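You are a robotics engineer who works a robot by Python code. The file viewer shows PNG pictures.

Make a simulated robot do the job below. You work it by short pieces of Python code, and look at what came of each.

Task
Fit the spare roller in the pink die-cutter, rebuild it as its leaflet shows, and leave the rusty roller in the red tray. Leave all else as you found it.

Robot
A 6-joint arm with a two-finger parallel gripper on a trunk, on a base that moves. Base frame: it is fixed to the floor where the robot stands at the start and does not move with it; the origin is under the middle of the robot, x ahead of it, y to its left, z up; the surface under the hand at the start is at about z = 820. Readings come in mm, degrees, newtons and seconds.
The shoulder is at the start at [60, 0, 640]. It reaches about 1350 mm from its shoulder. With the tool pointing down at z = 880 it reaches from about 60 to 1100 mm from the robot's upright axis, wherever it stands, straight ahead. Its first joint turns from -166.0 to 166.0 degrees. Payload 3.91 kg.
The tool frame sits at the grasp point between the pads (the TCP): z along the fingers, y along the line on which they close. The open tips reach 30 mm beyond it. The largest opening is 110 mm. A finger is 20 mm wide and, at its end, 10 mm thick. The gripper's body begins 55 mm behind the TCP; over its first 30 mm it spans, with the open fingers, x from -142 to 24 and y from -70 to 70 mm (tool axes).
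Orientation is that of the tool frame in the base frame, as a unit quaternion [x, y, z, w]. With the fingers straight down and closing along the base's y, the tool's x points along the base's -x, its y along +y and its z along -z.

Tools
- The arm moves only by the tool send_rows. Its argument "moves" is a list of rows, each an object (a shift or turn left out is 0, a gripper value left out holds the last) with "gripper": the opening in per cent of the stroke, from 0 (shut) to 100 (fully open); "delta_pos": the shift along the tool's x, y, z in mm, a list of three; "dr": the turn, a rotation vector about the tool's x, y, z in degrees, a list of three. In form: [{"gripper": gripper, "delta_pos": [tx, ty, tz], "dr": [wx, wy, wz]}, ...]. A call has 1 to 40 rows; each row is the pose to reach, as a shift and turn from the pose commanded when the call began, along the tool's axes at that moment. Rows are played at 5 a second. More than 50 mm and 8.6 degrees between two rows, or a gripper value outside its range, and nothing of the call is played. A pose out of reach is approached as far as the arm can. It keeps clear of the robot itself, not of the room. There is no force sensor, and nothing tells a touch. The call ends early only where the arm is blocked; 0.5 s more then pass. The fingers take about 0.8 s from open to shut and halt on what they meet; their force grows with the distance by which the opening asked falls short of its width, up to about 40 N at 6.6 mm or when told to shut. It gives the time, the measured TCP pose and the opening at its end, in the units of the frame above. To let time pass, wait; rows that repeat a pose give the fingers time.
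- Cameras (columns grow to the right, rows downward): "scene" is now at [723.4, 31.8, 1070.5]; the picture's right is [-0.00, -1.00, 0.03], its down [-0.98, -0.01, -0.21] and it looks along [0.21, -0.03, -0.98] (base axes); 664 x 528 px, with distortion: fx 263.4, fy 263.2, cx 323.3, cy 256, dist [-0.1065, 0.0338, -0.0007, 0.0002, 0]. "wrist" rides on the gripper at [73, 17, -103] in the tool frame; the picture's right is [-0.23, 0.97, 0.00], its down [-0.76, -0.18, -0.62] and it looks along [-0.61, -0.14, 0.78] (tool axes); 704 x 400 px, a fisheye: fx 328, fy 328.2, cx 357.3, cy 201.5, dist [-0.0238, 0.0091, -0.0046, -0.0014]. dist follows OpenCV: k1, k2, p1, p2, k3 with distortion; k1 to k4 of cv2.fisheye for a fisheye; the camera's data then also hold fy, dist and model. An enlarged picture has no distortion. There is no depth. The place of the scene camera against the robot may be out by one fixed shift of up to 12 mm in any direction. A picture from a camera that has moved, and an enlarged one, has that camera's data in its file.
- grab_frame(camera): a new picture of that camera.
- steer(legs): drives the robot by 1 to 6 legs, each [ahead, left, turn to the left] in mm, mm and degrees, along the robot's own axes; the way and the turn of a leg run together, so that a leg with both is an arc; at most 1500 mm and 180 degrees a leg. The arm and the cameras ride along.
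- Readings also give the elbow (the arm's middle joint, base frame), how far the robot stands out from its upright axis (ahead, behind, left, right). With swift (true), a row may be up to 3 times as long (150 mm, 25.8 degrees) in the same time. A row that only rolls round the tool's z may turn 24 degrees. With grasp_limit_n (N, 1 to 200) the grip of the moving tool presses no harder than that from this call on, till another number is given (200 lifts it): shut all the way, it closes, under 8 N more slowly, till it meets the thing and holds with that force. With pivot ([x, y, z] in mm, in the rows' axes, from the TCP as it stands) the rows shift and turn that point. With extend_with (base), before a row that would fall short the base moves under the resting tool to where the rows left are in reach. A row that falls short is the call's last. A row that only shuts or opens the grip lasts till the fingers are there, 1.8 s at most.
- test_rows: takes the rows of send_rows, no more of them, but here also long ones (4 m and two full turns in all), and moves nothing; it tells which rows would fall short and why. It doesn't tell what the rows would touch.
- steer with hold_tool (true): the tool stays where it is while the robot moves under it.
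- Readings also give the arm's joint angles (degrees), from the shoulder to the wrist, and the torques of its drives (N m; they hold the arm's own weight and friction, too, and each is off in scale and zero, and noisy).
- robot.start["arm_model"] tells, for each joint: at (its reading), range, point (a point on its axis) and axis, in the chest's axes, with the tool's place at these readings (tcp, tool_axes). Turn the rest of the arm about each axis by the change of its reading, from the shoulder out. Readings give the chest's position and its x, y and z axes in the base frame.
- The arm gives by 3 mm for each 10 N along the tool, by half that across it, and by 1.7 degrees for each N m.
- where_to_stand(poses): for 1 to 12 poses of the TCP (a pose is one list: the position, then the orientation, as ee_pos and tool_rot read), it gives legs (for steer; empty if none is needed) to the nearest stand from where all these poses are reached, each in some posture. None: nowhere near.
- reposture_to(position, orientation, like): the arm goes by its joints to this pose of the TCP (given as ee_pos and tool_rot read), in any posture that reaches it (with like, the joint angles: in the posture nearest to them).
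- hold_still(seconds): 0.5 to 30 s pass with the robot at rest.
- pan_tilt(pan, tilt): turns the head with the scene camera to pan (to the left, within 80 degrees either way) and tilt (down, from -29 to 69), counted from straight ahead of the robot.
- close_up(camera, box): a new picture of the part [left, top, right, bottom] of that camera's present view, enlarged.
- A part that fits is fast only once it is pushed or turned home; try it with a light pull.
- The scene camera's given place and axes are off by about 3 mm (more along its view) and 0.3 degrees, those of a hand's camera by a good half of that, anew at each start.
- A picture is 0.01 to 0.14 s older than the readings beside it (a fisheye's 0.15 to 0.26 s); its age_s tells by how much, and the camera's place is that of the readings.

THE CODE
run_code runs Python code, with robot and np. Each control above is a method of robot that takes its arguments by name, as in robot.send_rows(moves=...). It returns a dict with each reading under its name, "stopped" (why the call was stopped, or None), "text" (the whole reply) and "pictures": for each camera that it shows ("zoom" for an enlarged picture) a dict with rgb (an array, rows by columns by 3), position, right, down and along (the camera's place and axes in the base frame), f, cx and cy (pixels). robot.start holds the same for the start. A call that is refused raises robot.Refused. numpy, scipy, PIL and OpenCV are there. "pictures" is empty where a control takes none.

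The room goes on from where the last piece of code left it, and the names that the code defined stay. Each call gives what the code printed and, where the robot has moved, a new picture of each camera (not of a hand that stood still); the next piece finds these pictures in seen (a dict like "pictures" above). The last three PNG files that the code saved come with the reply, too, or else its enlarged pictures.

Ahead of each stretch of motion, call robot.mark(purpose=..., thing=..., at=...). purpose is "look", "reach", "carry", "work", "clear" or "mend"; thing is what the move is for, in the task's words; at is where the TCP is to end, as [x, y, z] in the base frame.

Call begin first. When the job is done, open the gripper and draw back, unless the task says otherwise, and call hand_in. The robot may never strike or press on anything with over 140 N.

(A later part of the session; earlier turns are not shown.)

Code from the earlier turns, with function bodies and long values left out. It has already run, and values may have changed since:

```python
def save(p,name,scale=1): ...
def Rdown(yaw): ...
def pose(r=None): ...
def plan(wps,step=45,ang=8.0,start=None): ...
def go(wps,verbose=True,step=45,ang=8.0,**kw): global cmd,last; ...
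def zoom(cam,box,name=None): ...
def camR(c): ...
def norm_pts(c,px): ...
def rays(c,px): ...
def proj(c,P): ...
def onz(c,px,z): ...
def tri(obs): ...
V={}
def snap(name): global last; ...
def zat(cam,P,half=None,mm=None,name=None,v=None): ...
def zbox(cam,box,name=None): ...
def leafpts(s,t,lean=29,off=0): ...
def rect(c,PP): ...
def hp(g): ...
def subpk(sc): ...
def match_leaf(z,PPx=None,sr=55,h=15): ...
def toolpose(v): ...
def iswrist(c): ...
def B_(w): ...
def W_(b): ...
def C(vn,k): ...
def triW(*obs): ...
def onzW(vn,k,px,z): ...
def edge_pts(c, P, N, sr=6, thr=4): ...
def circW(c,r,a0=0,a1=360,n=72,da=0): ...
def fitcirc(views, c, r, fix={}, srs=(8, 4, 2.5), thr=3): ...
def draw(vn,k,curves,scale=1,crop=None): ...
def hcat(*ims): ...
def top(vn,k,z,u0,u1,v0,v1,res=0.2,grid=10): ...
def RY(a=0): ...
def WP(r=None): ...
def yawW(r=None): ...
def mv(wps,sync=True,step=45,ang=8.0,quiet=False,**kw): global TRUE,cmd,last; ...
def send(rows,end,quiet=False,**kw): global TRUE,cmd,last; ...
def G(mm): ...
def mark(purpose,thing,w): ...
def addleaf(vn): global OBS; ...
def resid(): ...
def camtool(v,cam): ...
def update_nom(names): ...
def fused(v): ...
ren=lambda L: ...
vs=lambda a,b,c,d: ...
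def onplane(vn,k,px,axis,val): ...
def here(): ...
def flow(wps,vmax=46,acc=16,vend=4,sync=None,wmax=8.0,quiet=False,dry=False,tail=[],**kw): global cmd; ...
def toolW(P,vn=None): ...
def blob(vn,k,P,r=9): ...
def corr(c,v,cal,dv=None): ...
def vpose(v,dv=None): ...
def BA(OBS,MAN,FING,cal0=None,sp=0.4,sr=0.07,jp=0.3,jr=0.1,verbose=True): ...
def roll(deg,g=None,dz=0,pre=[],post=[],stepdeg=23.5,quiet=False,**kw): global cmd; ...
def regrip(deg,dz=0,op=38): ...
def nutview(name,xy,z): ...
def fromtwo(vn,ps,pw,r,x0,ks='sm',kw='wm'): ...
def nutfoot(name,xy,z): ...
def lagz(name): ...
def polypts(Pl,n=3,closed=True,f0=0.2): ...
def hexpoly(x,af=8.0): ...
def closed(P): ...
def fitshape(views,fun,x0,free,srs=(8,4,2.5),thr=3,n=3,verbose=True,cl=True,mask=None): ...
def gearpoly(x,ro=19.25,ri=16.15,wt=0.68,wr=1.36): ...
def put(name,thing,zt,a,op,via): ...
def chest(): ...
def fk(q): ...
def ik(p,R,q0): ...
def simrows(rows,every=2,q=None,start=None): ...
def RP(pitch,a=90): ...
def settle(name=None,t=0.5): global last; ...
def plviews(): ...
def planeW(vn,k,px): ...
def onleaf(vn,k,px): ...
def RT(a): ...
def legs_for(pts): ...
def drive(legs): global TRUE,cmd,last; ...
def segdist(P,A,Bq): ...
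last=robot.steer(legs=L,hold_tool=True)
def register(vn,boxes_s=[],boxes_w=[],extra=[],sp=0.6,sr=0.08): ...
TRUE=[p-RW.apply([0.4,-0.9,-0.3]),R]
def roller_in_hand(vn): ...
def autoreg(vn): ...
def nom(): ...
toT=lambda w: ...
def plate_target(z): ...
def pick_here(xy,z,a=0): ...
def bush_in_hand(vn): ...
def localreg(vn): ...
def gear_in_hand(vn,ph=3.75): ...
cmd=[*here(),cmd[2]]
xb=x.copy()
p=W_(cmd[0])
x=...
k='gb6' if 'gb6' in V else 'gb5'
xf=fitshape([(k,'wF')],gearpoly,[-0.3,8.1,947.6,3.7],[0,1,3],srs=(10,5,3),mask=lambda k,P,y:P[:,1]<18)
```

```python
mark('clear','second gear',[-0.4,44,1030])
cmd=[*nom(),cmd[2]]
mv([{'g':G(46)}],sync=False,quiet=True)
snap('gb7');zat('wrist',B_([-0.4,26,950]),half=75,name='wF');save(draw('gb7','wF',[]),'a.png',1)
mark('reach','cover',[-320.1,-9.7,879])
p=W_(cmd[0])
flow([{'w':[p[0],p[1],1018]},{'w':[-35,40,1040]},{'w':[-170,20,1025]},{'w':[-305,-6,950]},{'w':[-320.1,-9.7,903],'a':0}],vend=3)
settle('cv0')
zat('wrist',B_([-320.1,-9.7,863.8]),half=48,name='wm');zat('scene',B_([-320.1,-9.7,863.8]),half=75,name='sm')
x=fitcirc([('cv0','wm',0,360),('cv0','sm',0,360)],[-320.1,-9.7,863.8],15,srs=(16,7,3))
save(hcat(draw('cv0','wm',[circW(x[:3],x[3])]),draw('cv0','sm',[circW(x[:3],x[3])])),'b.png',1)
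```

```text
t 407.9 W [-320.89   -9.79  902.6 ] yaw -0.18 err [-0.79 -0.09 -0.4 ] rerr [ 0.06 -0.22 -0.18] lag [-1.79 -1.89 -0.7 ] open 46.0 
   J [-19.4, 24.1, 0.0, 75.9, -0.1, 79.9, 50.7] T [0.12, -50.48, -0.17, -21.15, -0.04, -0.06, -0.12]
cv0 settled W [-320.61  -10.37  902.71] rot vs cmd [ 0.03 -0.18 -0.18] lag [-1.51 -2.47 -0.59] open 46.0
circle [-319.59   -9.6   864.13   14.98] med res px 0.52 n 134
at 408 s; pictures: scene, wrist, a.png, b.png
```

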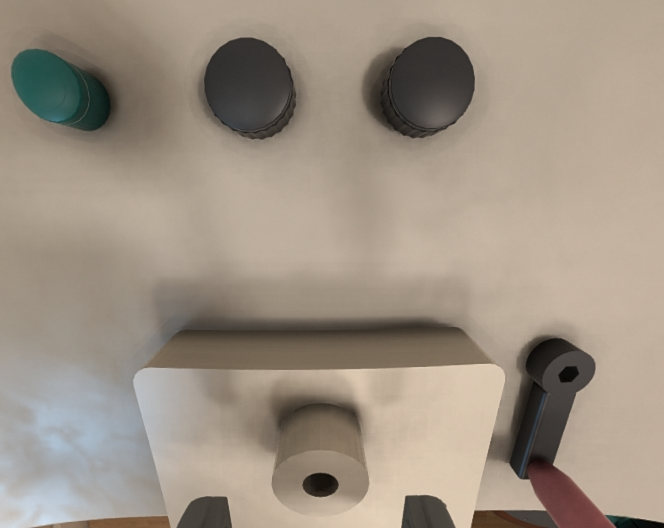

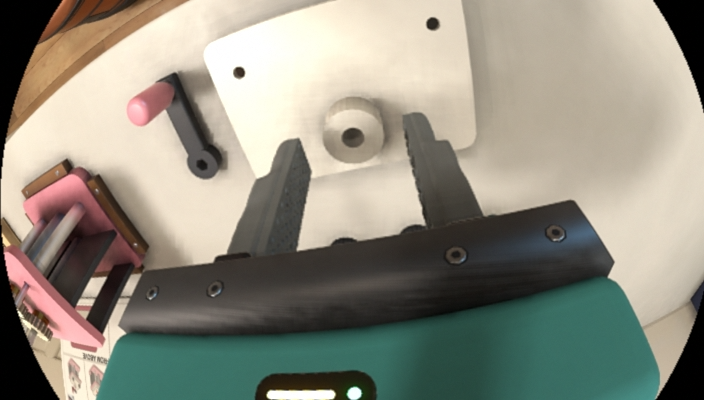

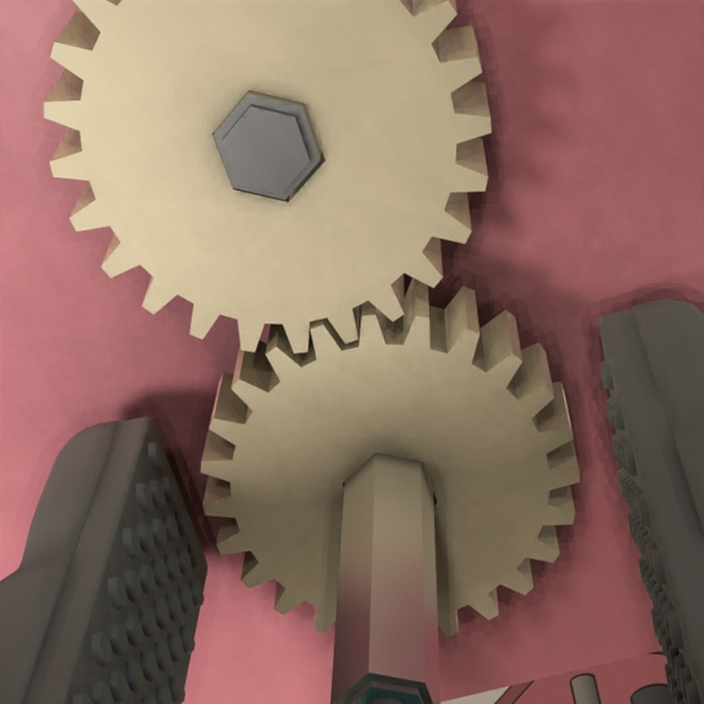

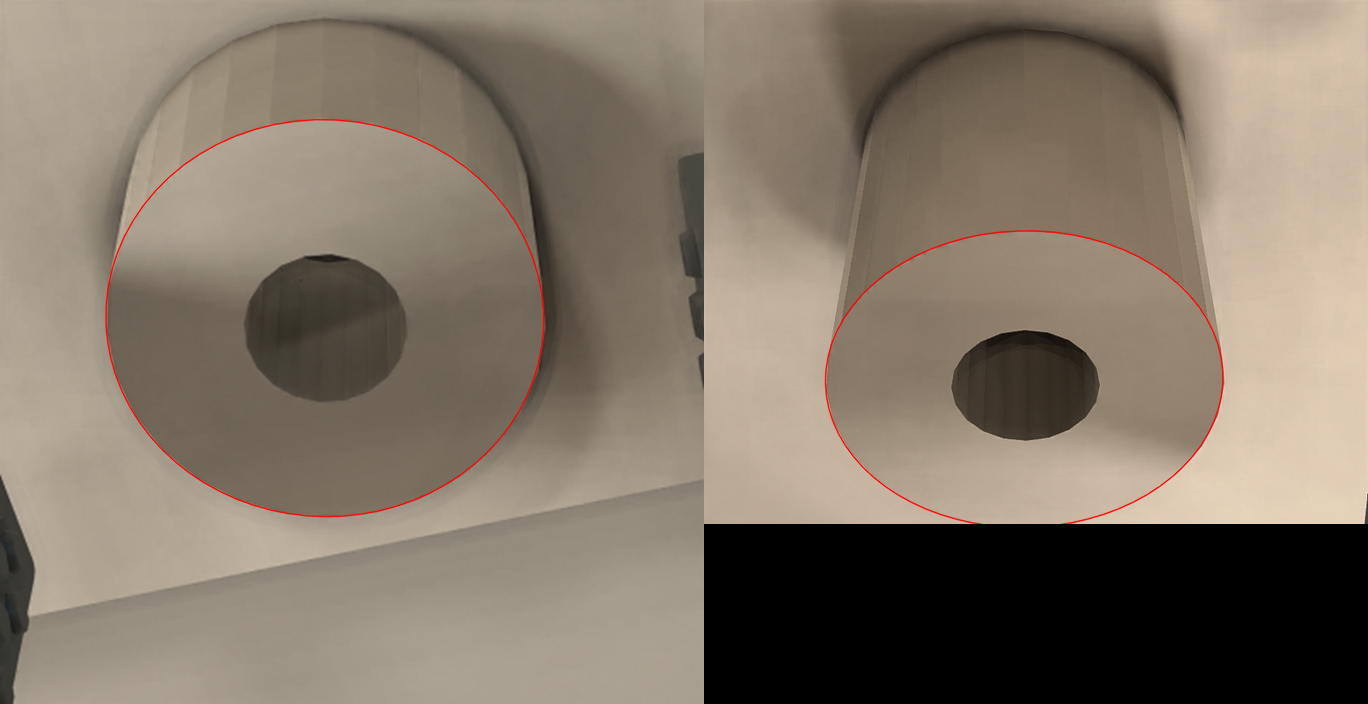

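```python
def cover_fit(vn,b,ang=0,show=False):
    b=np.array(b,float);H=[]
    zat('wrist',B_(b),half=52,name='wm')
    xb=fitcirc([(vn,'wm',0,360)],b,5.5,fix={2:b[2]},srs=(20,8,3))
    ca,sa=np.cos(np.radians(ang)),np.sin(np.radians(ang))
    for nm,s in(('hR',1),('hL',-1)):
        c=xb[:3]+[s*50*ca+43.8*sa,s*50*sa-43.8*ca,-18]
        zat('wrist',B_(c),half=20,name=nm);H.append(fitcirc([(vn,nm,0,360)],c,3.6,fix={2:c[2]},srs=(30,12,4)))
    d=H[0]-H[1];print('yaw',np.degrees(np.arctan2(d[1],d[0])),'span',np.hypot(*d[:2]),'mid-boss',(H[0]+H[1])[:3]/2-xb[:3])
    if show: save(hcat(draw(vn,'wm',[circW(xb[:3],xb[3])]),draw(vn,'hR',[circW(H[0][:3],H[0][3])]),draw(vn,'hL',[circW(H[1][:3],H[1][3])])),'b.png',0.6)
    return xb,H
xb,H=cover_fit('cv0',x[:3])
pick_here(x[:2],879,0)
mark('carry','cover',[-0.6,43.8,989])
flow([{'w':[x[0],x[1],915]},{'w':[-295,-5,1005]},{'w':[-170,20,1078]},{'w':[-30,42,1078]},{'w':[-0.6,43.8,1062]}],sync=nom(),vend=3)
settle('cv1');p=W_(here()[0])
xb,H=cover_fit('cv1',p+[0,-0.3,-15.2],show=True)
```

```text
circle [-319.63   -9.64  864.13    5.55] med res px 0.25 n 72
circle [-269.48  -53.48  846.13    3.57] med res px 0.21 n 72
circle [-369.14  -54.17  846.13    3.09] med res px 0.93 n 56
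yaw 0.3987515561295143 span 99.65646396520981 mid-boss [  0.32 -44.19 -18.  ]
gripped 29.2 [-319.67   -9.88  877.9 ]
t 414.3 W [  -0.74   43.44 1061.  ] yaw 0.40 err [-0.14 -0.36 -1.  ] rerr [-0.   -0.06  0.22] lag [-1.14 -2.16 -1.3 ] open 29.2 
   J [2.2, 7.0, 0.0, 82.9, 0.1, 89.9, 28.6] T [-0.7, -34.84, -0.25, -21.15, 0.0, -0.21, -0.08]
cv1 settled W [  -0.57   42.77 1060.95] rot vs cmd [-0.01 -0.02  0.21] lag [-0.97 -2.83 -1.35] open 29.2
circle [  -0.86   42.98 1045.63    5.57] med res px 0.24 n 71
circle [  49.6    -1.02 1027.63    3.59] med res px 0.13 n 72
circle [ -50.88   -1.54 1027.63    3.59] med res px 0.16 n 69
yaw 0.2957762134532733 span 100.48224732955688 mid-boss [  0.22 -44.26 -18.  ]
at 415 s; pictures: scene, wrist, b.png
```

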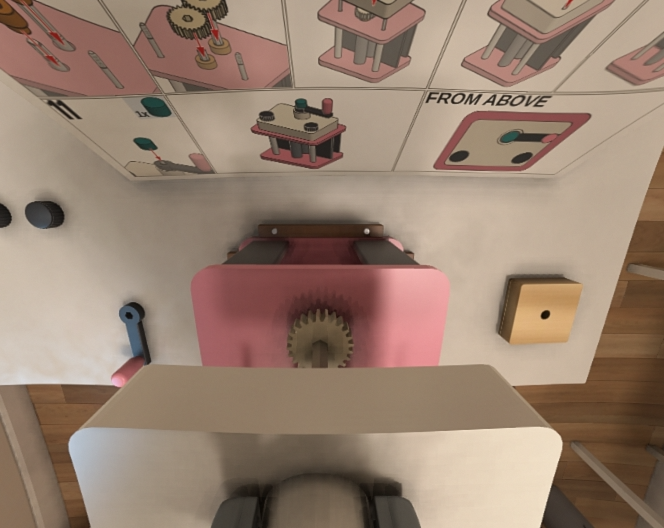

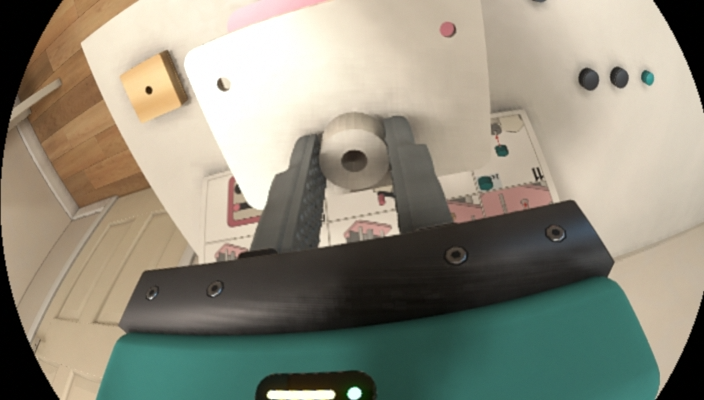

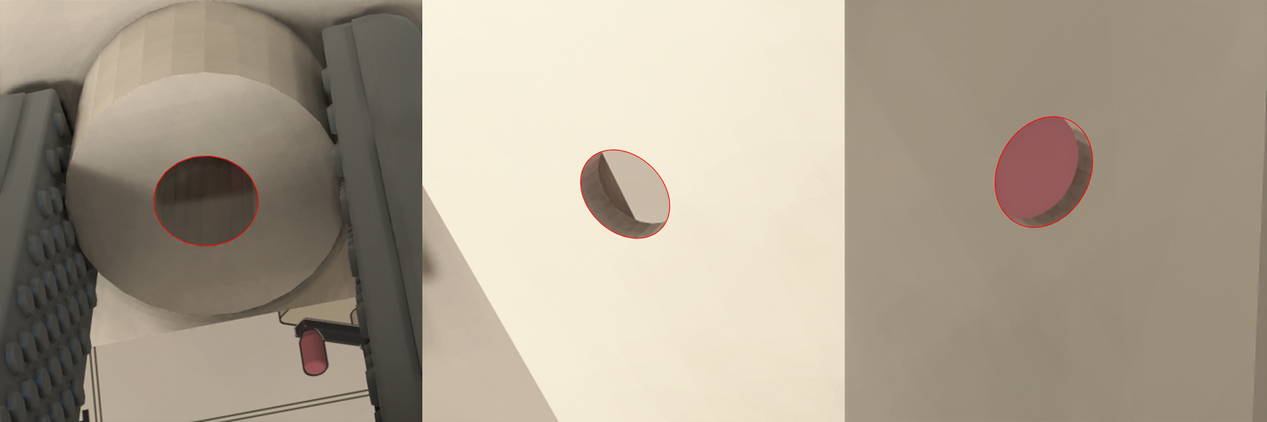

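```python
p=W_(here()[0]);a0=yawW();print(p,a0)
tgt=p[:2]+[0.35,0.8]
flow([{'w':[*tgt,1032],'a':0.0},{'w':[*tgt,1024],'v':6},{'w':[*tgt,1014],'v':2.5}],sync=here(),vmax=16,vend=2)
settle('cv2');p=W_(here()[0])
xb,H=cover_fit('cv2',p+[0,0,-14.7],show=True)
```

```text
[  -0.8    42.83 1060.83] 0.4004546401843072
t 417.0 W [  -2.02   44.42 1014.7 ] yaw -0.18 err [-1.57  0.8   0.7 ] rerr [-0.17  0.19 -0.18] lag [-2.76 -1.98 -0.77] open 29.2 
   J [2.1, 6.9, 0.0, 87.9, 0.1, 85.0, 29.1] T [0.27, -34.68, 0.0, -21.29, -0.07, -0.2, -0.15]
cv2 settled W [  -0.53   44.12 1015.02] rot vs cmd [-0.1   0.15 -0.15] lag [-1.27 -2.29 -0.45] open 29.2
circle [  -0.65   43.97 1000.32    5.55] med res px 0.25 n 70
circle [ 49.24  -0.32 982.32   3.58] med res px 0.23 n 72
circle [-50.9    0.11 982.32   3.58] med res px 0.24 n 69
yaw -0.24356032434581726 span 100.14660121145619 mid-boss [ -0.18 -44.07 -18.  ]
at 418 s; pictures: scene, wrist, b.png
```

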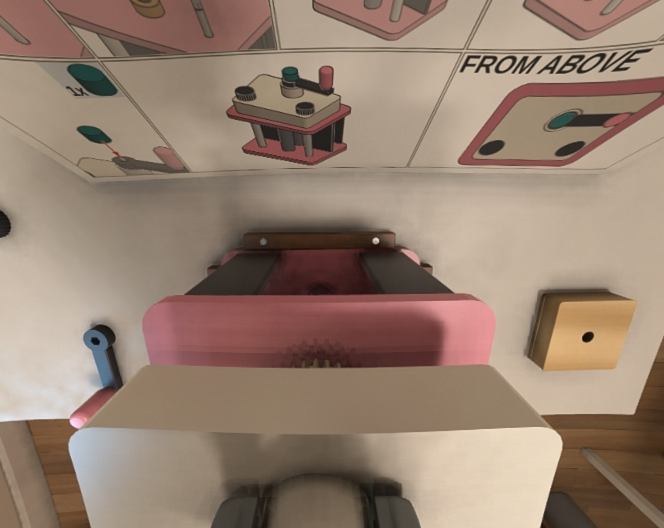

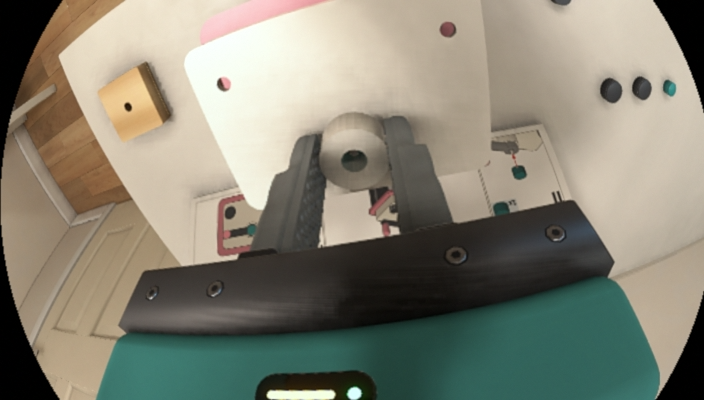

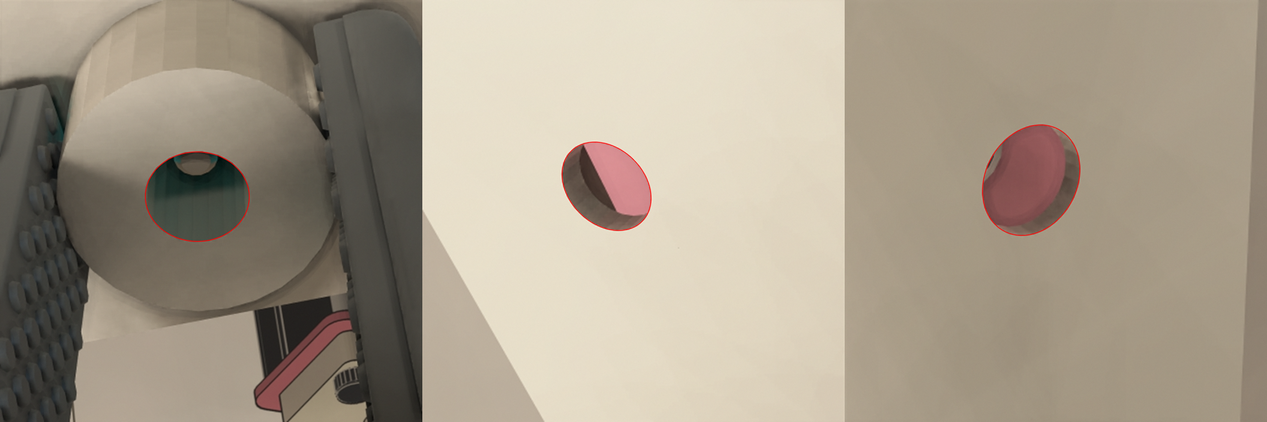

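```python
p=W_(cmd[0]);print(p)
flow([{'w':p+[0.3,-0.2,-13],'a':0.3}],vmax=6,vend=2)
settle('cv3');p=W_(here()[0])
xb,H=cover_fit('cv3',p+[0,0,-14.6],show=True)
save(hcat(*[draw('cv3',k,[circW(h[:3],h[3]),circW(c,1.98)]) for k,h,c in (('hR',H[0],[49.81,-0.18,965.0]),('hL',H[1],[-50.16,-0.13,965.0]))]),'c.png',0.8)
```

```text
[  -0.45   43.63 1014.  ]
t 418.6 W [  -0.58   44.93 1001.9 ] yaw -0.18 err [-0.42  1.51  0.9 ] rerr [-0.17  0.19 -0.48] lag [-1.61 -1.27 -0.57] open 29.2 
   J [2.1, 6.9, 0.0, 89.2, 0.1, 83.7, 29.1] T [-0.54, -34.11, 0.0, -21.33, -0.1, -0.21, -0.07]
cv3 settled W [  -0.4    44.26 1002.32] rot vs cmd [-0.12  0.15 -0.46] lag [-1.43 -1.95 -0.15] open 29.2
circle [ -0.55  44.06 987.72   5.55] med res px 0.26 n 72
circle [ 49.32  -0.22 969.72   3.57] med res px 0.2 n 72
circle [-50.77   0.23 969.72   3.58] med res px 0.24 n 72
yaw -0.25945762508306924 span 100.08581048030271 mid-boss [ -0.17 -44.05 -18.  ]
at 419 s; pictures: scene, wrist, b.png, c.png
```

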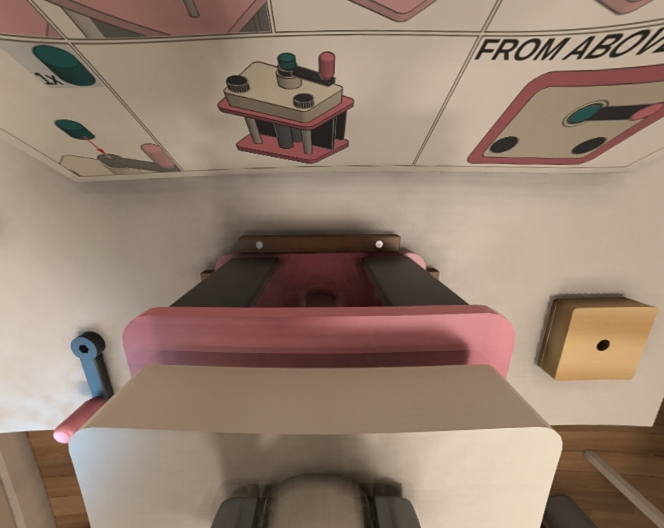

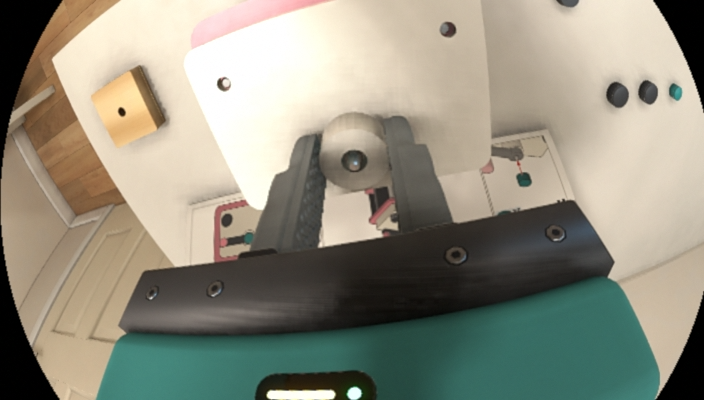

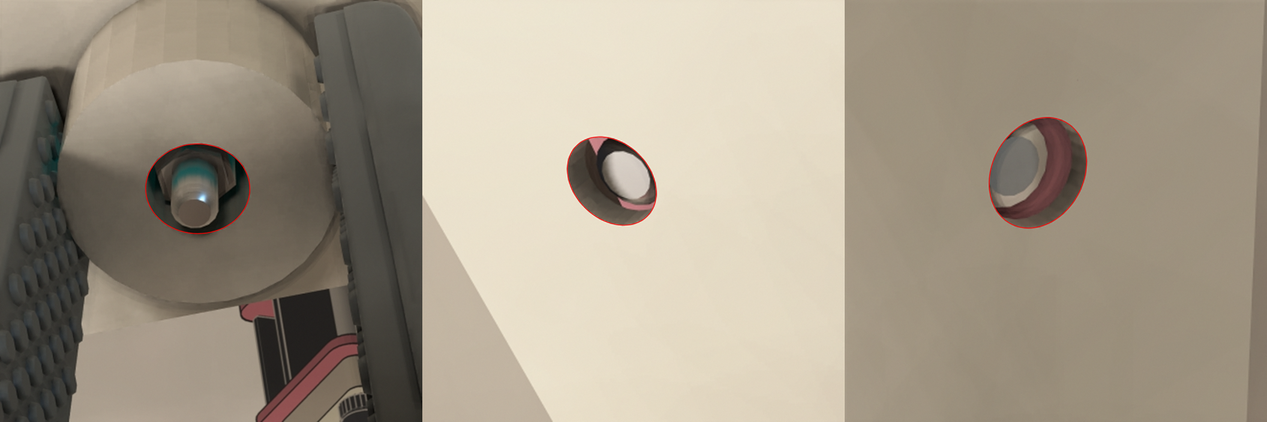

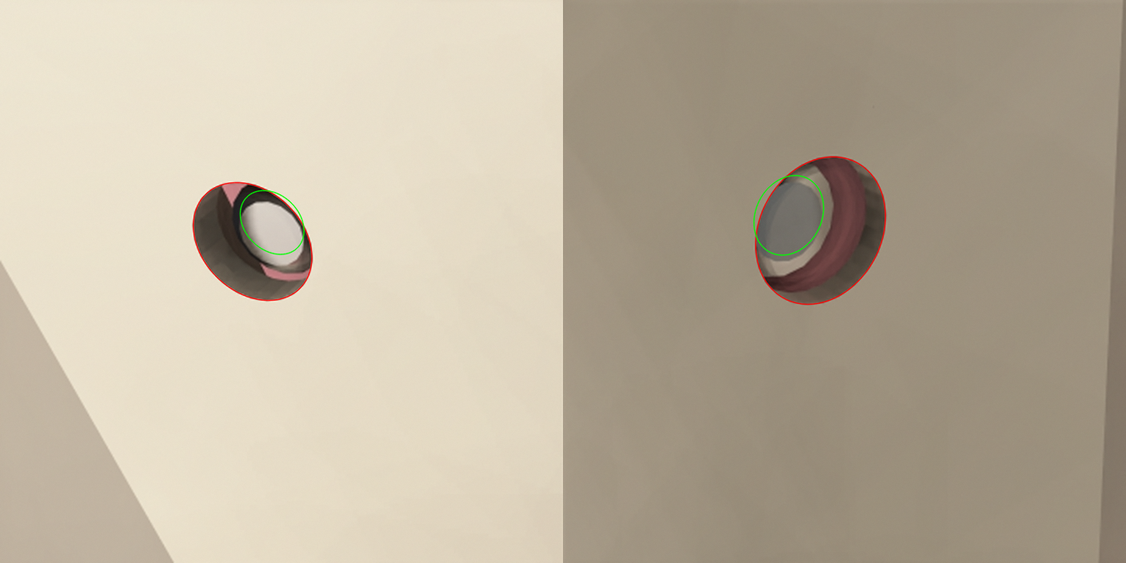

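```python
p=W_(cmd[0])
mv([{'w':p+[0.2,0.3,-1.5],'a':0.75},{'w':p+[0.2,0.3,-8],'n':4}],sync=False)
lz=lagz('cv4')
if lz<0.7:
    mv([{'w':p+[0.2,0.3,-12],'n':2},{'w':p+[0.2,0.3,-14.5],'n':2}],sync=False);settle('cv5')
k='cv5' if 'cv5' in V else 'cv4';p=W_(here()[0]);print(last['joint torques'])
xb,H=cover_fit(k,p+[0,0,-14.6],show=True)
```

```text
t 420.4 W [ -0.32  44.51 994.6 ] yaw 0.40 err [-0.37  0.78  1.6 ] rerr [-0.03  0.11 -0.35] lag [-1.56 -2.    0.13] open 29.2 
   J [2.2, 7.0, 0.0, 90.0, 0.1, 82.9, 28.5] T [0.25, -33.95, -0.07, -21.37, -0.05, -0.2, -0.16]
cv4 settled W [ -0.51  45.03 993.82] rot vs cmd [-0.07  0.12 -0.39] lag [-1.74 -1.48 -0.65] open 29.2
t 421.9 W [  0.54  45.02 988.5 ] yaw 0.40 err [0.49 1.29 2.  ] rerr [-0.06  0.22 -0.35] lag [-0.69 -1.49  0.53] open 29.2 
   J [2.2, 7.0, 0.0, 90.6, 0.2, 82.2, 28.5] T [0.13, -32.68, 0.05, -19.67, -0.04, -0.28, -0.1]
cv5 settled W [  0.59  44.13 988.44] rot vs cmd [-0.02  0.22 -0.38] lag [-0.64 -2.38  0.47] open 29.2
[-0.19, -31.29, -0.18, -19.37, -0.24, -0.14, -0.06]
circle [  0.45  43.91 973.84   5.54] med res px 0.27 n 58
circle [ 50.6    0.14 955.84   3.57] med res px 0.2 n 48
circle [-49.42  -0.3  955.84   3.58] med res px 0.2 n 48
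yaw 0.2530888970508826 span 100.0162310530481 mid-boss [  0.14 -43.99 -18.  ]
at 422 s; pictures: scene, wrist, b.png
```

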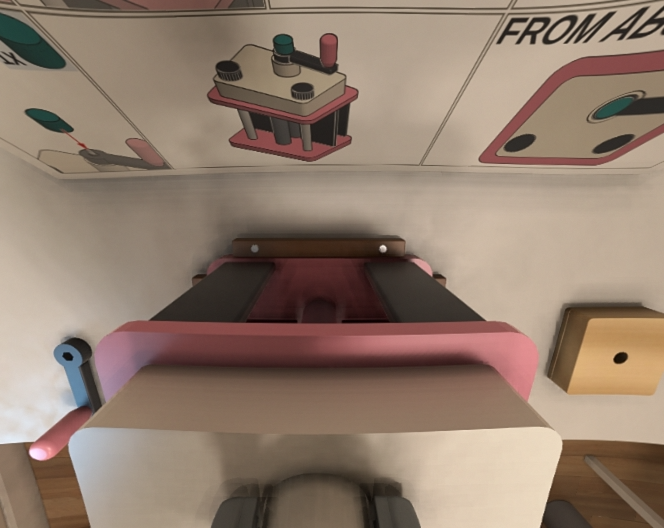

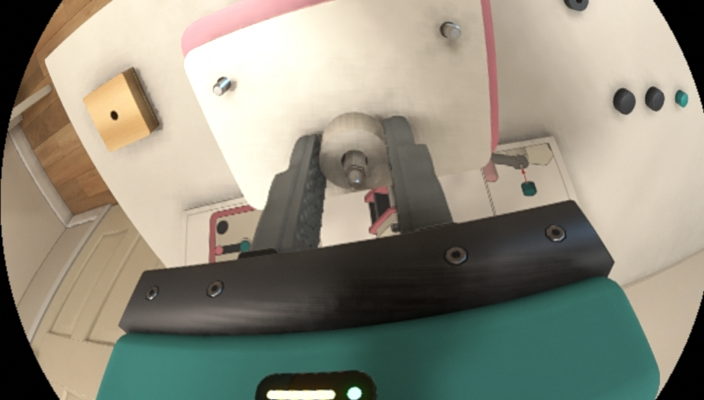

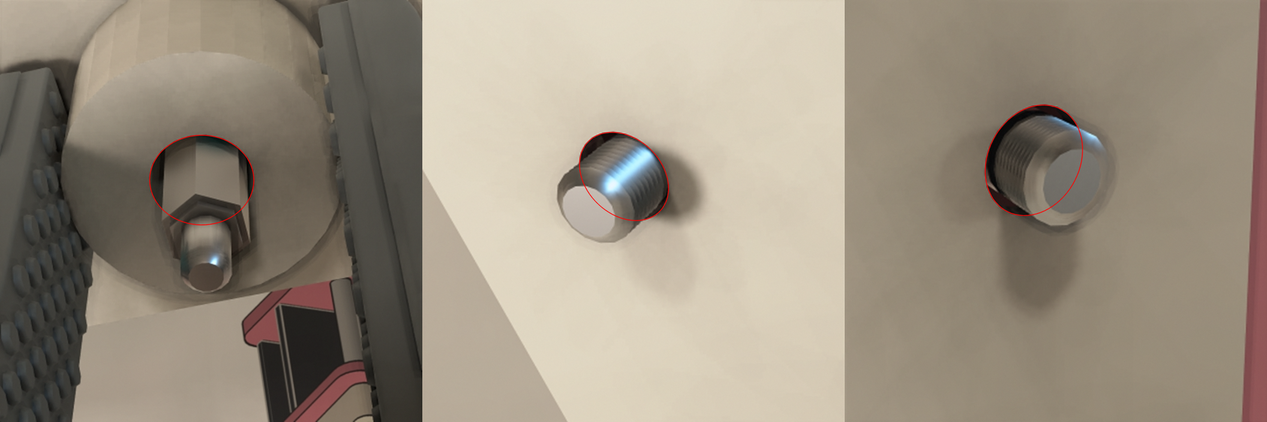

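```python
mark('clear','cover',[0,44,1030])
cmd=[*nom(),cmd[2]]
mv([{'g':G(42)}],sync=False,quiet=True)
mark('reach','first thumb nut',[-284.4,109.8,852.5])
p=W_(cmd[0])
flow([{'w':[p[0],p[1],1018]},{'w':[-35,46,1040]},{'w':[-160,62,1025]},{'w':[-275,98,940]},{'w':[-284.4,109.8,878],'a':0}],vend=3)
settle('nl0')
c=[-284.4,109.8,832.5]
zat('wrist',B_(c),half=42,name='wm');zat('scene',B_(c),half=70,name='sm')
x=fitcirc([('nl0','wm',0,360),('nl0','sm',0,360)],c,13.3,srs=(12,6,3))
save(hcat(draw('nl0','wm',[circW(x[:3],x[3])]),draw('nl0','sm',[circW(x[:3],x[3])])),'b.png',1)
```

```text
t 426.6 W [-286.01  108.29  878.1 ] yaw -0.07 err [-1.61 -1.51  0.1 ] rerr [-0.22 -0.06 -0.07] lag [-2.61 -3.31 -0.2 ] open 42.0 
   J [-12.0, 30.4, 0.0, 68.6, 0.0, 80.9, 43.2] T [0.62, -57.36, -0.17, -20.76, -0.1, -0.07, -0.14]
nl0 settled W [-285.07  109.71  877.01] rot vs cmd [-0.19 -0.07 -0.08] lag [-1.67 -1.89 -1.29] open 42.0
circle [-283.86  109.72  832.61   13.21] med res px 0.51 n 118
at 427 s; pictures: scene, wrist, b.png
```

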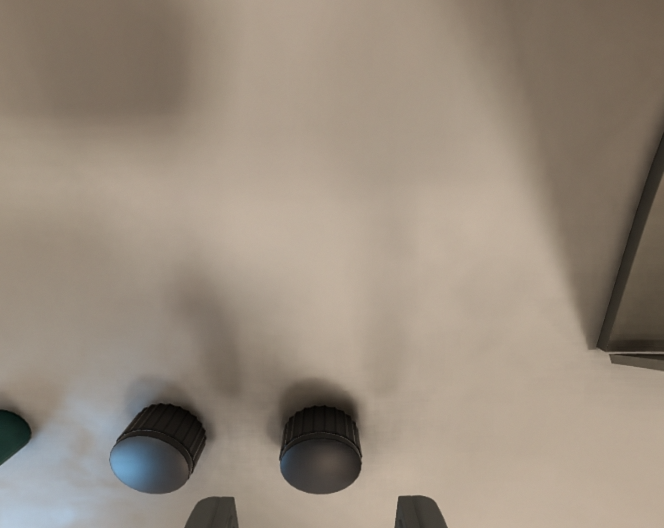

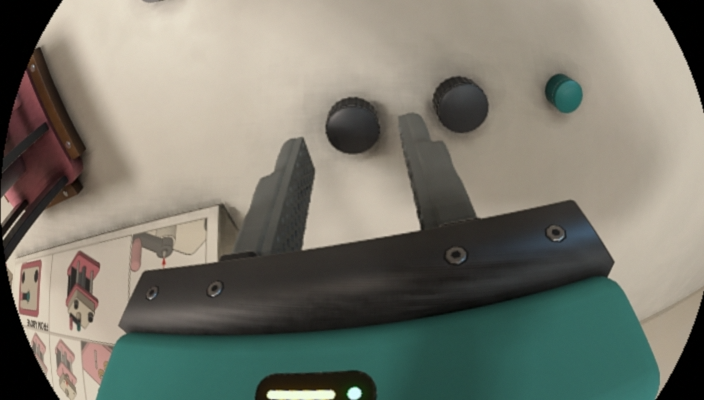

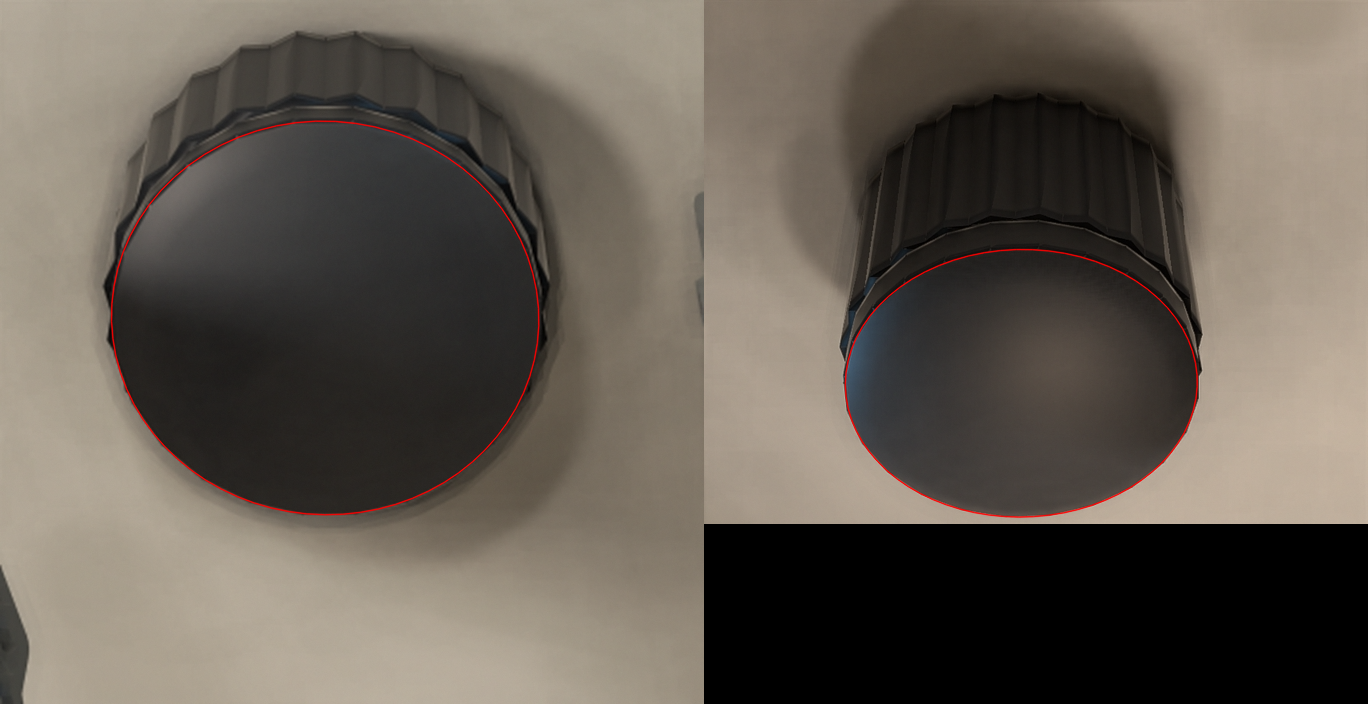

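```python
pick_here(x[:2],852.5,0)
mark('carry','first thumb nut',[-50.15,-0.15,993])
flow([{'w':[x[0],x[1],880],'a':8},{'w':[-255,88,965],'a':62},{'w':[-165,42,1022],'a':125},{'w':[-70,5,1030],'a':180},{'w':[-50.15,-0.15,1022],'a':196}],sync=nom(),vend=3)
settle('nl1')
def nut_in_hand(vn,dz=20.0):
    p=W_(here()[0]);c=p+[0,0,-dz];zat('wrist',B_(c),half=46,name='wm')
    a=yawW();x=fitcirc([(vn,'wm',a+55,a+125),(vn,'wm',a+235,a+305),(vn,'wm',a+20,a+55),(vn,'wm',a+125,a+160)],c,13.21,fix={3:13.21},srs=(12,6,3));print('nut top in tool',toolW(x[:3],vn));return x
x=nut_in_hand('nl1')
zat('scene',B_([-50.16,-0.13,968]),half=50,name='sS')
print('scene cam in tool',toolW(W_(C('nl1','scene')['position']),'nl1'))
save(hcat(draw('nl1','wm',[circW(x[:3],x[3])]),draw('nl1','sS',[circW([-50.16,-0.13,965],1.98)])),'b.png',1)
```

```text
gripped 26.7 [-284.01  109.25  853.  ]
t 435.2 W [ -50.11   -0.87 1021.7 ] yaw -164.04 err [ 0.04 -0.72 -0.3 ] rerr [-0.21 -0.09 -0.04] lag [-0.96 -2.52 -0.6 ] open 26.7 
   J [-3.5, 5.8, 0.0, 88.5, 0.1, 85.6, -161.3] T [-0.78, -31.94, 0.01, -20.51, 0.02, -0.01, -0.06]
nl1 settled W [ -50.18   -1.39 1021.67] rot vs cmd [-0.2  -0.09 -0.07] lag [-1.03 -3.04 -0.63] open 26.7
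circle [ -49.95   -1.02 1003.18   13.21] med res px 0.47 n 278
nut top in tool [ 0.37  0.31 18.49]
scene cam in tool [-88.38   5.49 -17.55]
at 436 s; pictures: scene, wrist, b.png
```

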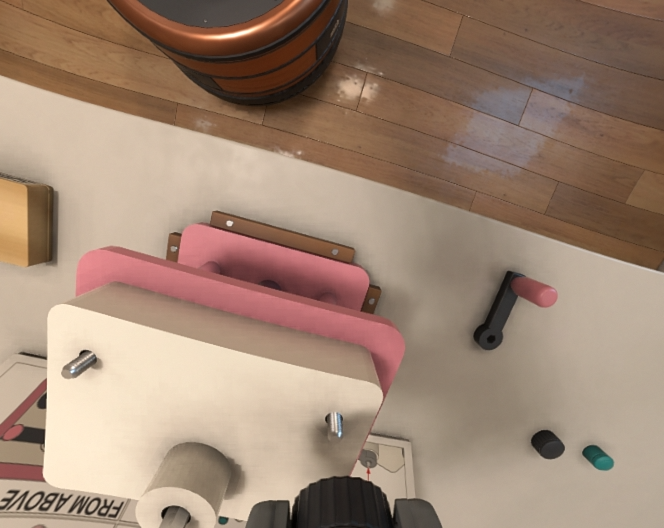

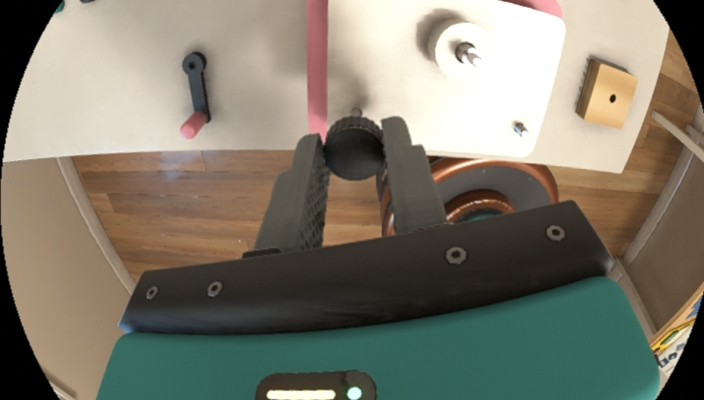

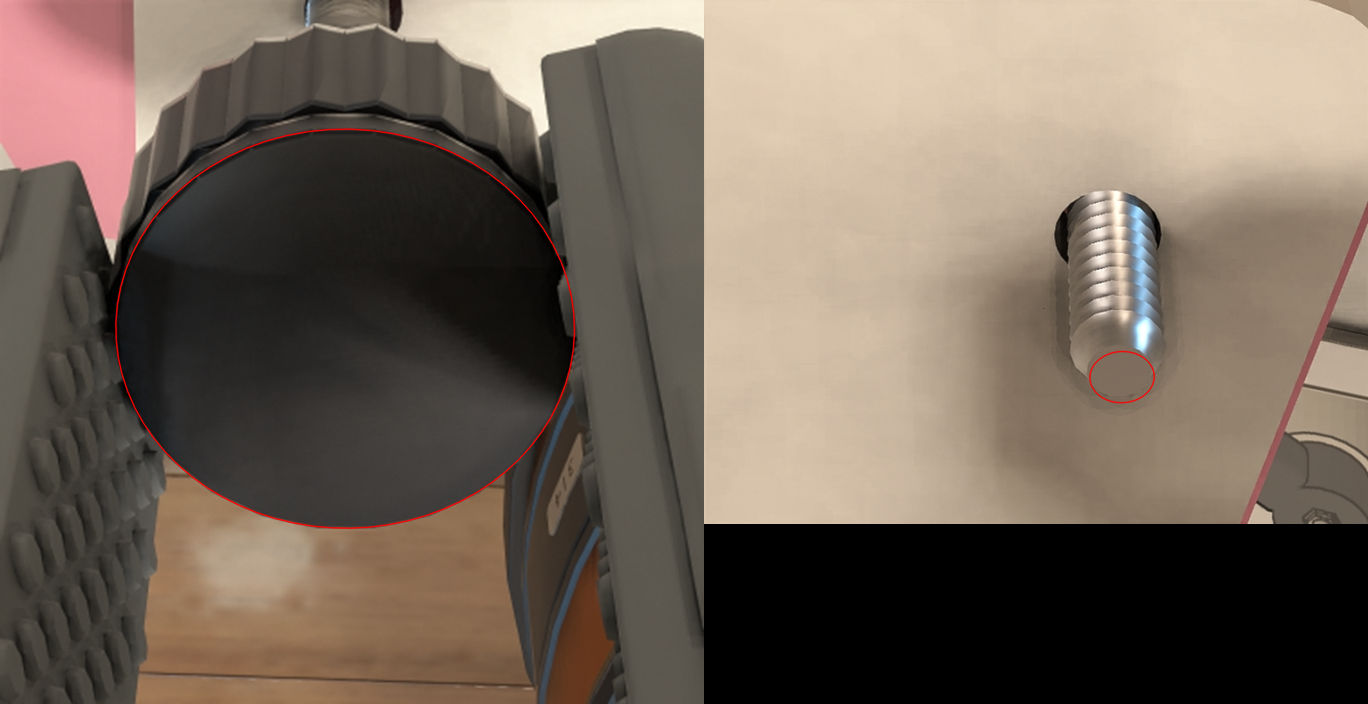

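```python
def nut_in_hand(vn,dz=20.3):
    p=W_(here()[0]);c=p+[0,0,-dz];zat('wrist',B_(c),half=46,name='wm')
    a=yawW();x=fitcirc([(vn,'wm',a+50,a+130),(vn,'wm',a+230,a+310)],c,13.21,fix={3:13.21,2:c[2]},srs=(14,7,3));print('nut top in tool',toolW(x[:3],vn));return x
y=fitcirc([('nl1','sS',0,360)],[-50.16,-0.13,965],1.98,fix={2:965,3:1.98},srs=(10,5,3))
zat('wrist',B_([49.8,-0.18,965]),half=20,name='wR')
y2=fitcirc([('nl1','wR',0,360)],[49.8,-0.18,965],1.98,fix={2:965,3:1.98},srs=(16,7,3))
x=nut_in_hand('nl1')
p=W_(here()[0]);zat('scene',B_(p+[0,0,-28]),half=70,name='sm')
cur=[circW(x[:3],13.21),circW(x[:3]-[0,0,12.9],14.0)]
save(hcat(draw('nl1','wm',cur),draw('nl1','sm',cur)),'b.png',1)
```

```text
circle [-49.85  -0.56 965.     1.98] med res px 0.2 n 55
circle [ 50.33  -0.66 965.     1.98] med res px 0.24 n 72
circle [ -49.99   -0.96 1001.37   13.21] med res px 0.48 n 72
nut top in tool [ 0.45  0.29 20.3 ]
at 436 s; pictures: b.png
```

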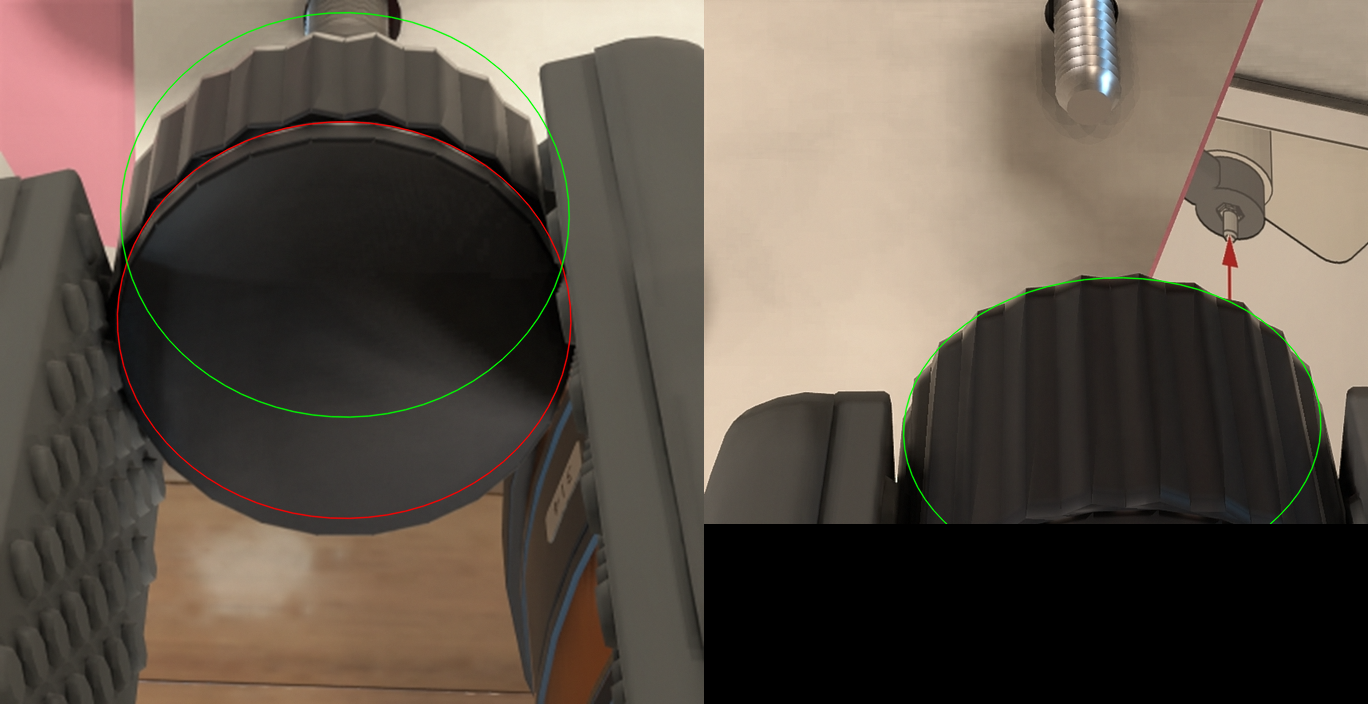

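```python
xb=fromtwo('nl1',(1116-704,273),(347,32),14.0,p+[0,0,-33]);print(xb,toolW(xb,'nl1'))
print(W_(here()[0]))
```

```text
[-49.64  -1.96 988.96] [-0.57  0.34 32.72]
[ -50.18   -1.39 1021.67]
at 436 s; pictures: none, as the robot has not moved
```

```python
p=W_(here()[0]);tgt=p[:2]+[-0.2,1.4]
flow([{'w':[*tgt,1003]},{'w':[*tgt,999.5],'v':3},{'w':[*tgt,994],'v':1.6}],sync=here(),vmax=14,vend=1.5)
lz=lagz('nl2');print(last['joint torques'])
zat('wrist',B_([49.8,-0.18,965]),half=20,name='wR')
y2=fitcirc([('nl2','wR',0,360)],[49.8,-0.18,965],1.98,fix={2:965,3:1.98},srs=(16,7,3))
p=W_(here()[0]);zat('scene',B_(p+[0,0,-33]),half=70,name='sm');zat('wrist',B_(p+[0,0,-22]),half=46,name='wm')
cur=[circW(W_(here()[0]+here()[1].apply([-0.57,0.34,32.72])),14.0)]
save(hcat(draw('nl2','wm',cur),draw('nl2','sm',cur)),'b.png',1)
```

```text
t 437.6 W [-50.83   0.92 994.4 ] yaw -164.04 err [-0.45  0.91  0.4 ] rerr [-0.01  0.    0.03] lag [-1.43 -2.23 -0.23] open 26.7 
   J [-3.6, 6.0, 0.0, 91.2, 0.0, 82.7, -161.3] T [-1.38, -31.66, 0.03, -20.67, 0.18, -0.06, -0.07]
nl2 settled W [-51.13  -0.16 993.84] rot vs cmd [ 0.02 -0.01 -0.01] lag [-1.73 -3.31 -0.79] open 26.7
[-1.0, -32.02, -0.21, -20.88, 0.25, 0.03, -0.11]
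circle [ 49.74  -0.54 965.     1.98] med res px 0.22 n 59
at 438 s; pictures: scene, wrist, b.png
```

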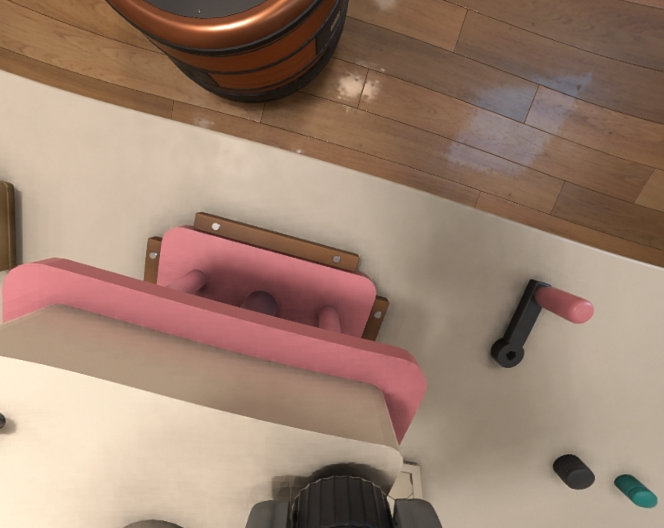

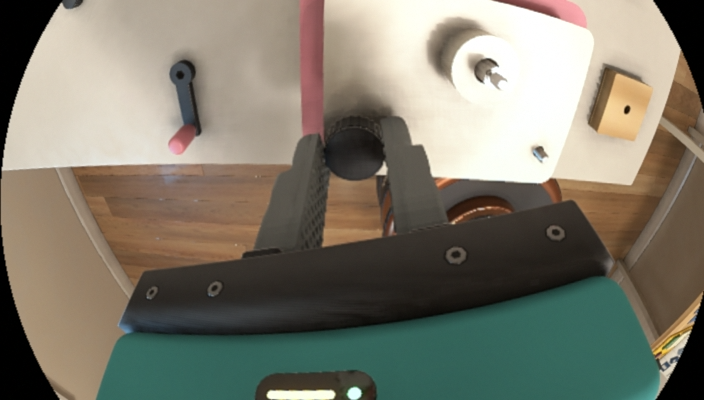

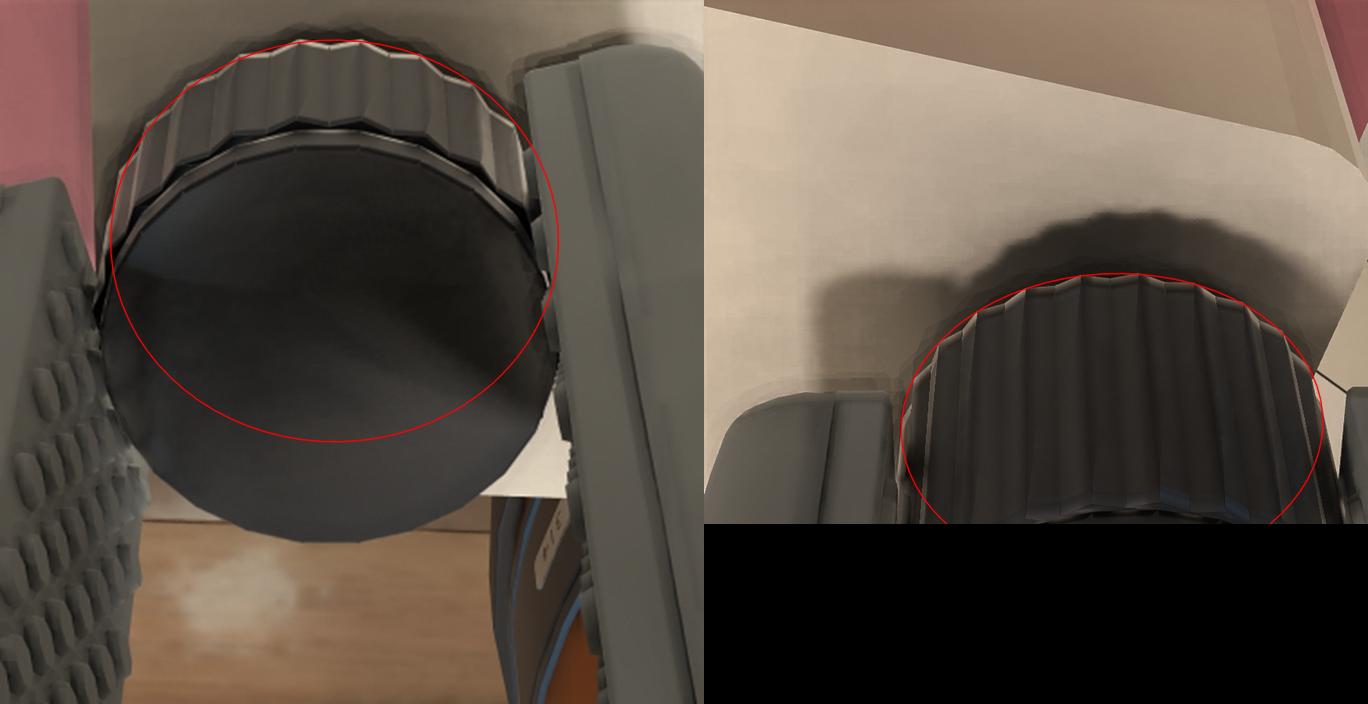

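```python
p=W_(cmd[0])
mv([{'w':p+[-0.3,0.1,-3.0],'n':2}],sync=False)
lz=lagz('nl3');print(last['joint torques'])
p=W_(here()[0]);zat('scene',B_(p+[0,0,-33]),half=70,name='sm');zat('wrist',B_(p+[0,0,-22]),half=46,name='wm')
cur=[circW(W_(here()[0]+here()[1].apply([-0.57,0.34,32.72])),14.0)]
save(hcat(draw('nl3','wm',cur),draw('nl3','sm',cur)),'b.png',1)
```

```text
t 438.7 W [-51.57   0.59 992.5 ] yaw -164.04 err [-0.89  0.49  1.5 ] rerr [-0.01  0.    0.03] lag [-1.87 -2.66  0.87] open 26.7 
   J [-3.6, 6.1, 0.0, 91.3, 0.1, 82.6, -161.3] T [-0.97, -29.59, -0.19, -20.24, 0.12, -0.32, -0.09]
nl3 settled W [-51.27  -0.02 992.57] rot vs cmd [-0.01 -0.05  0.06] lag [-1.57 -3.28  0.94] open 26.7
[-0.56, -28.71, 0.02, -19.85, 0.08, -0.52, -0.05]
at 439 s; pictures: scene, wrist, b.png
```

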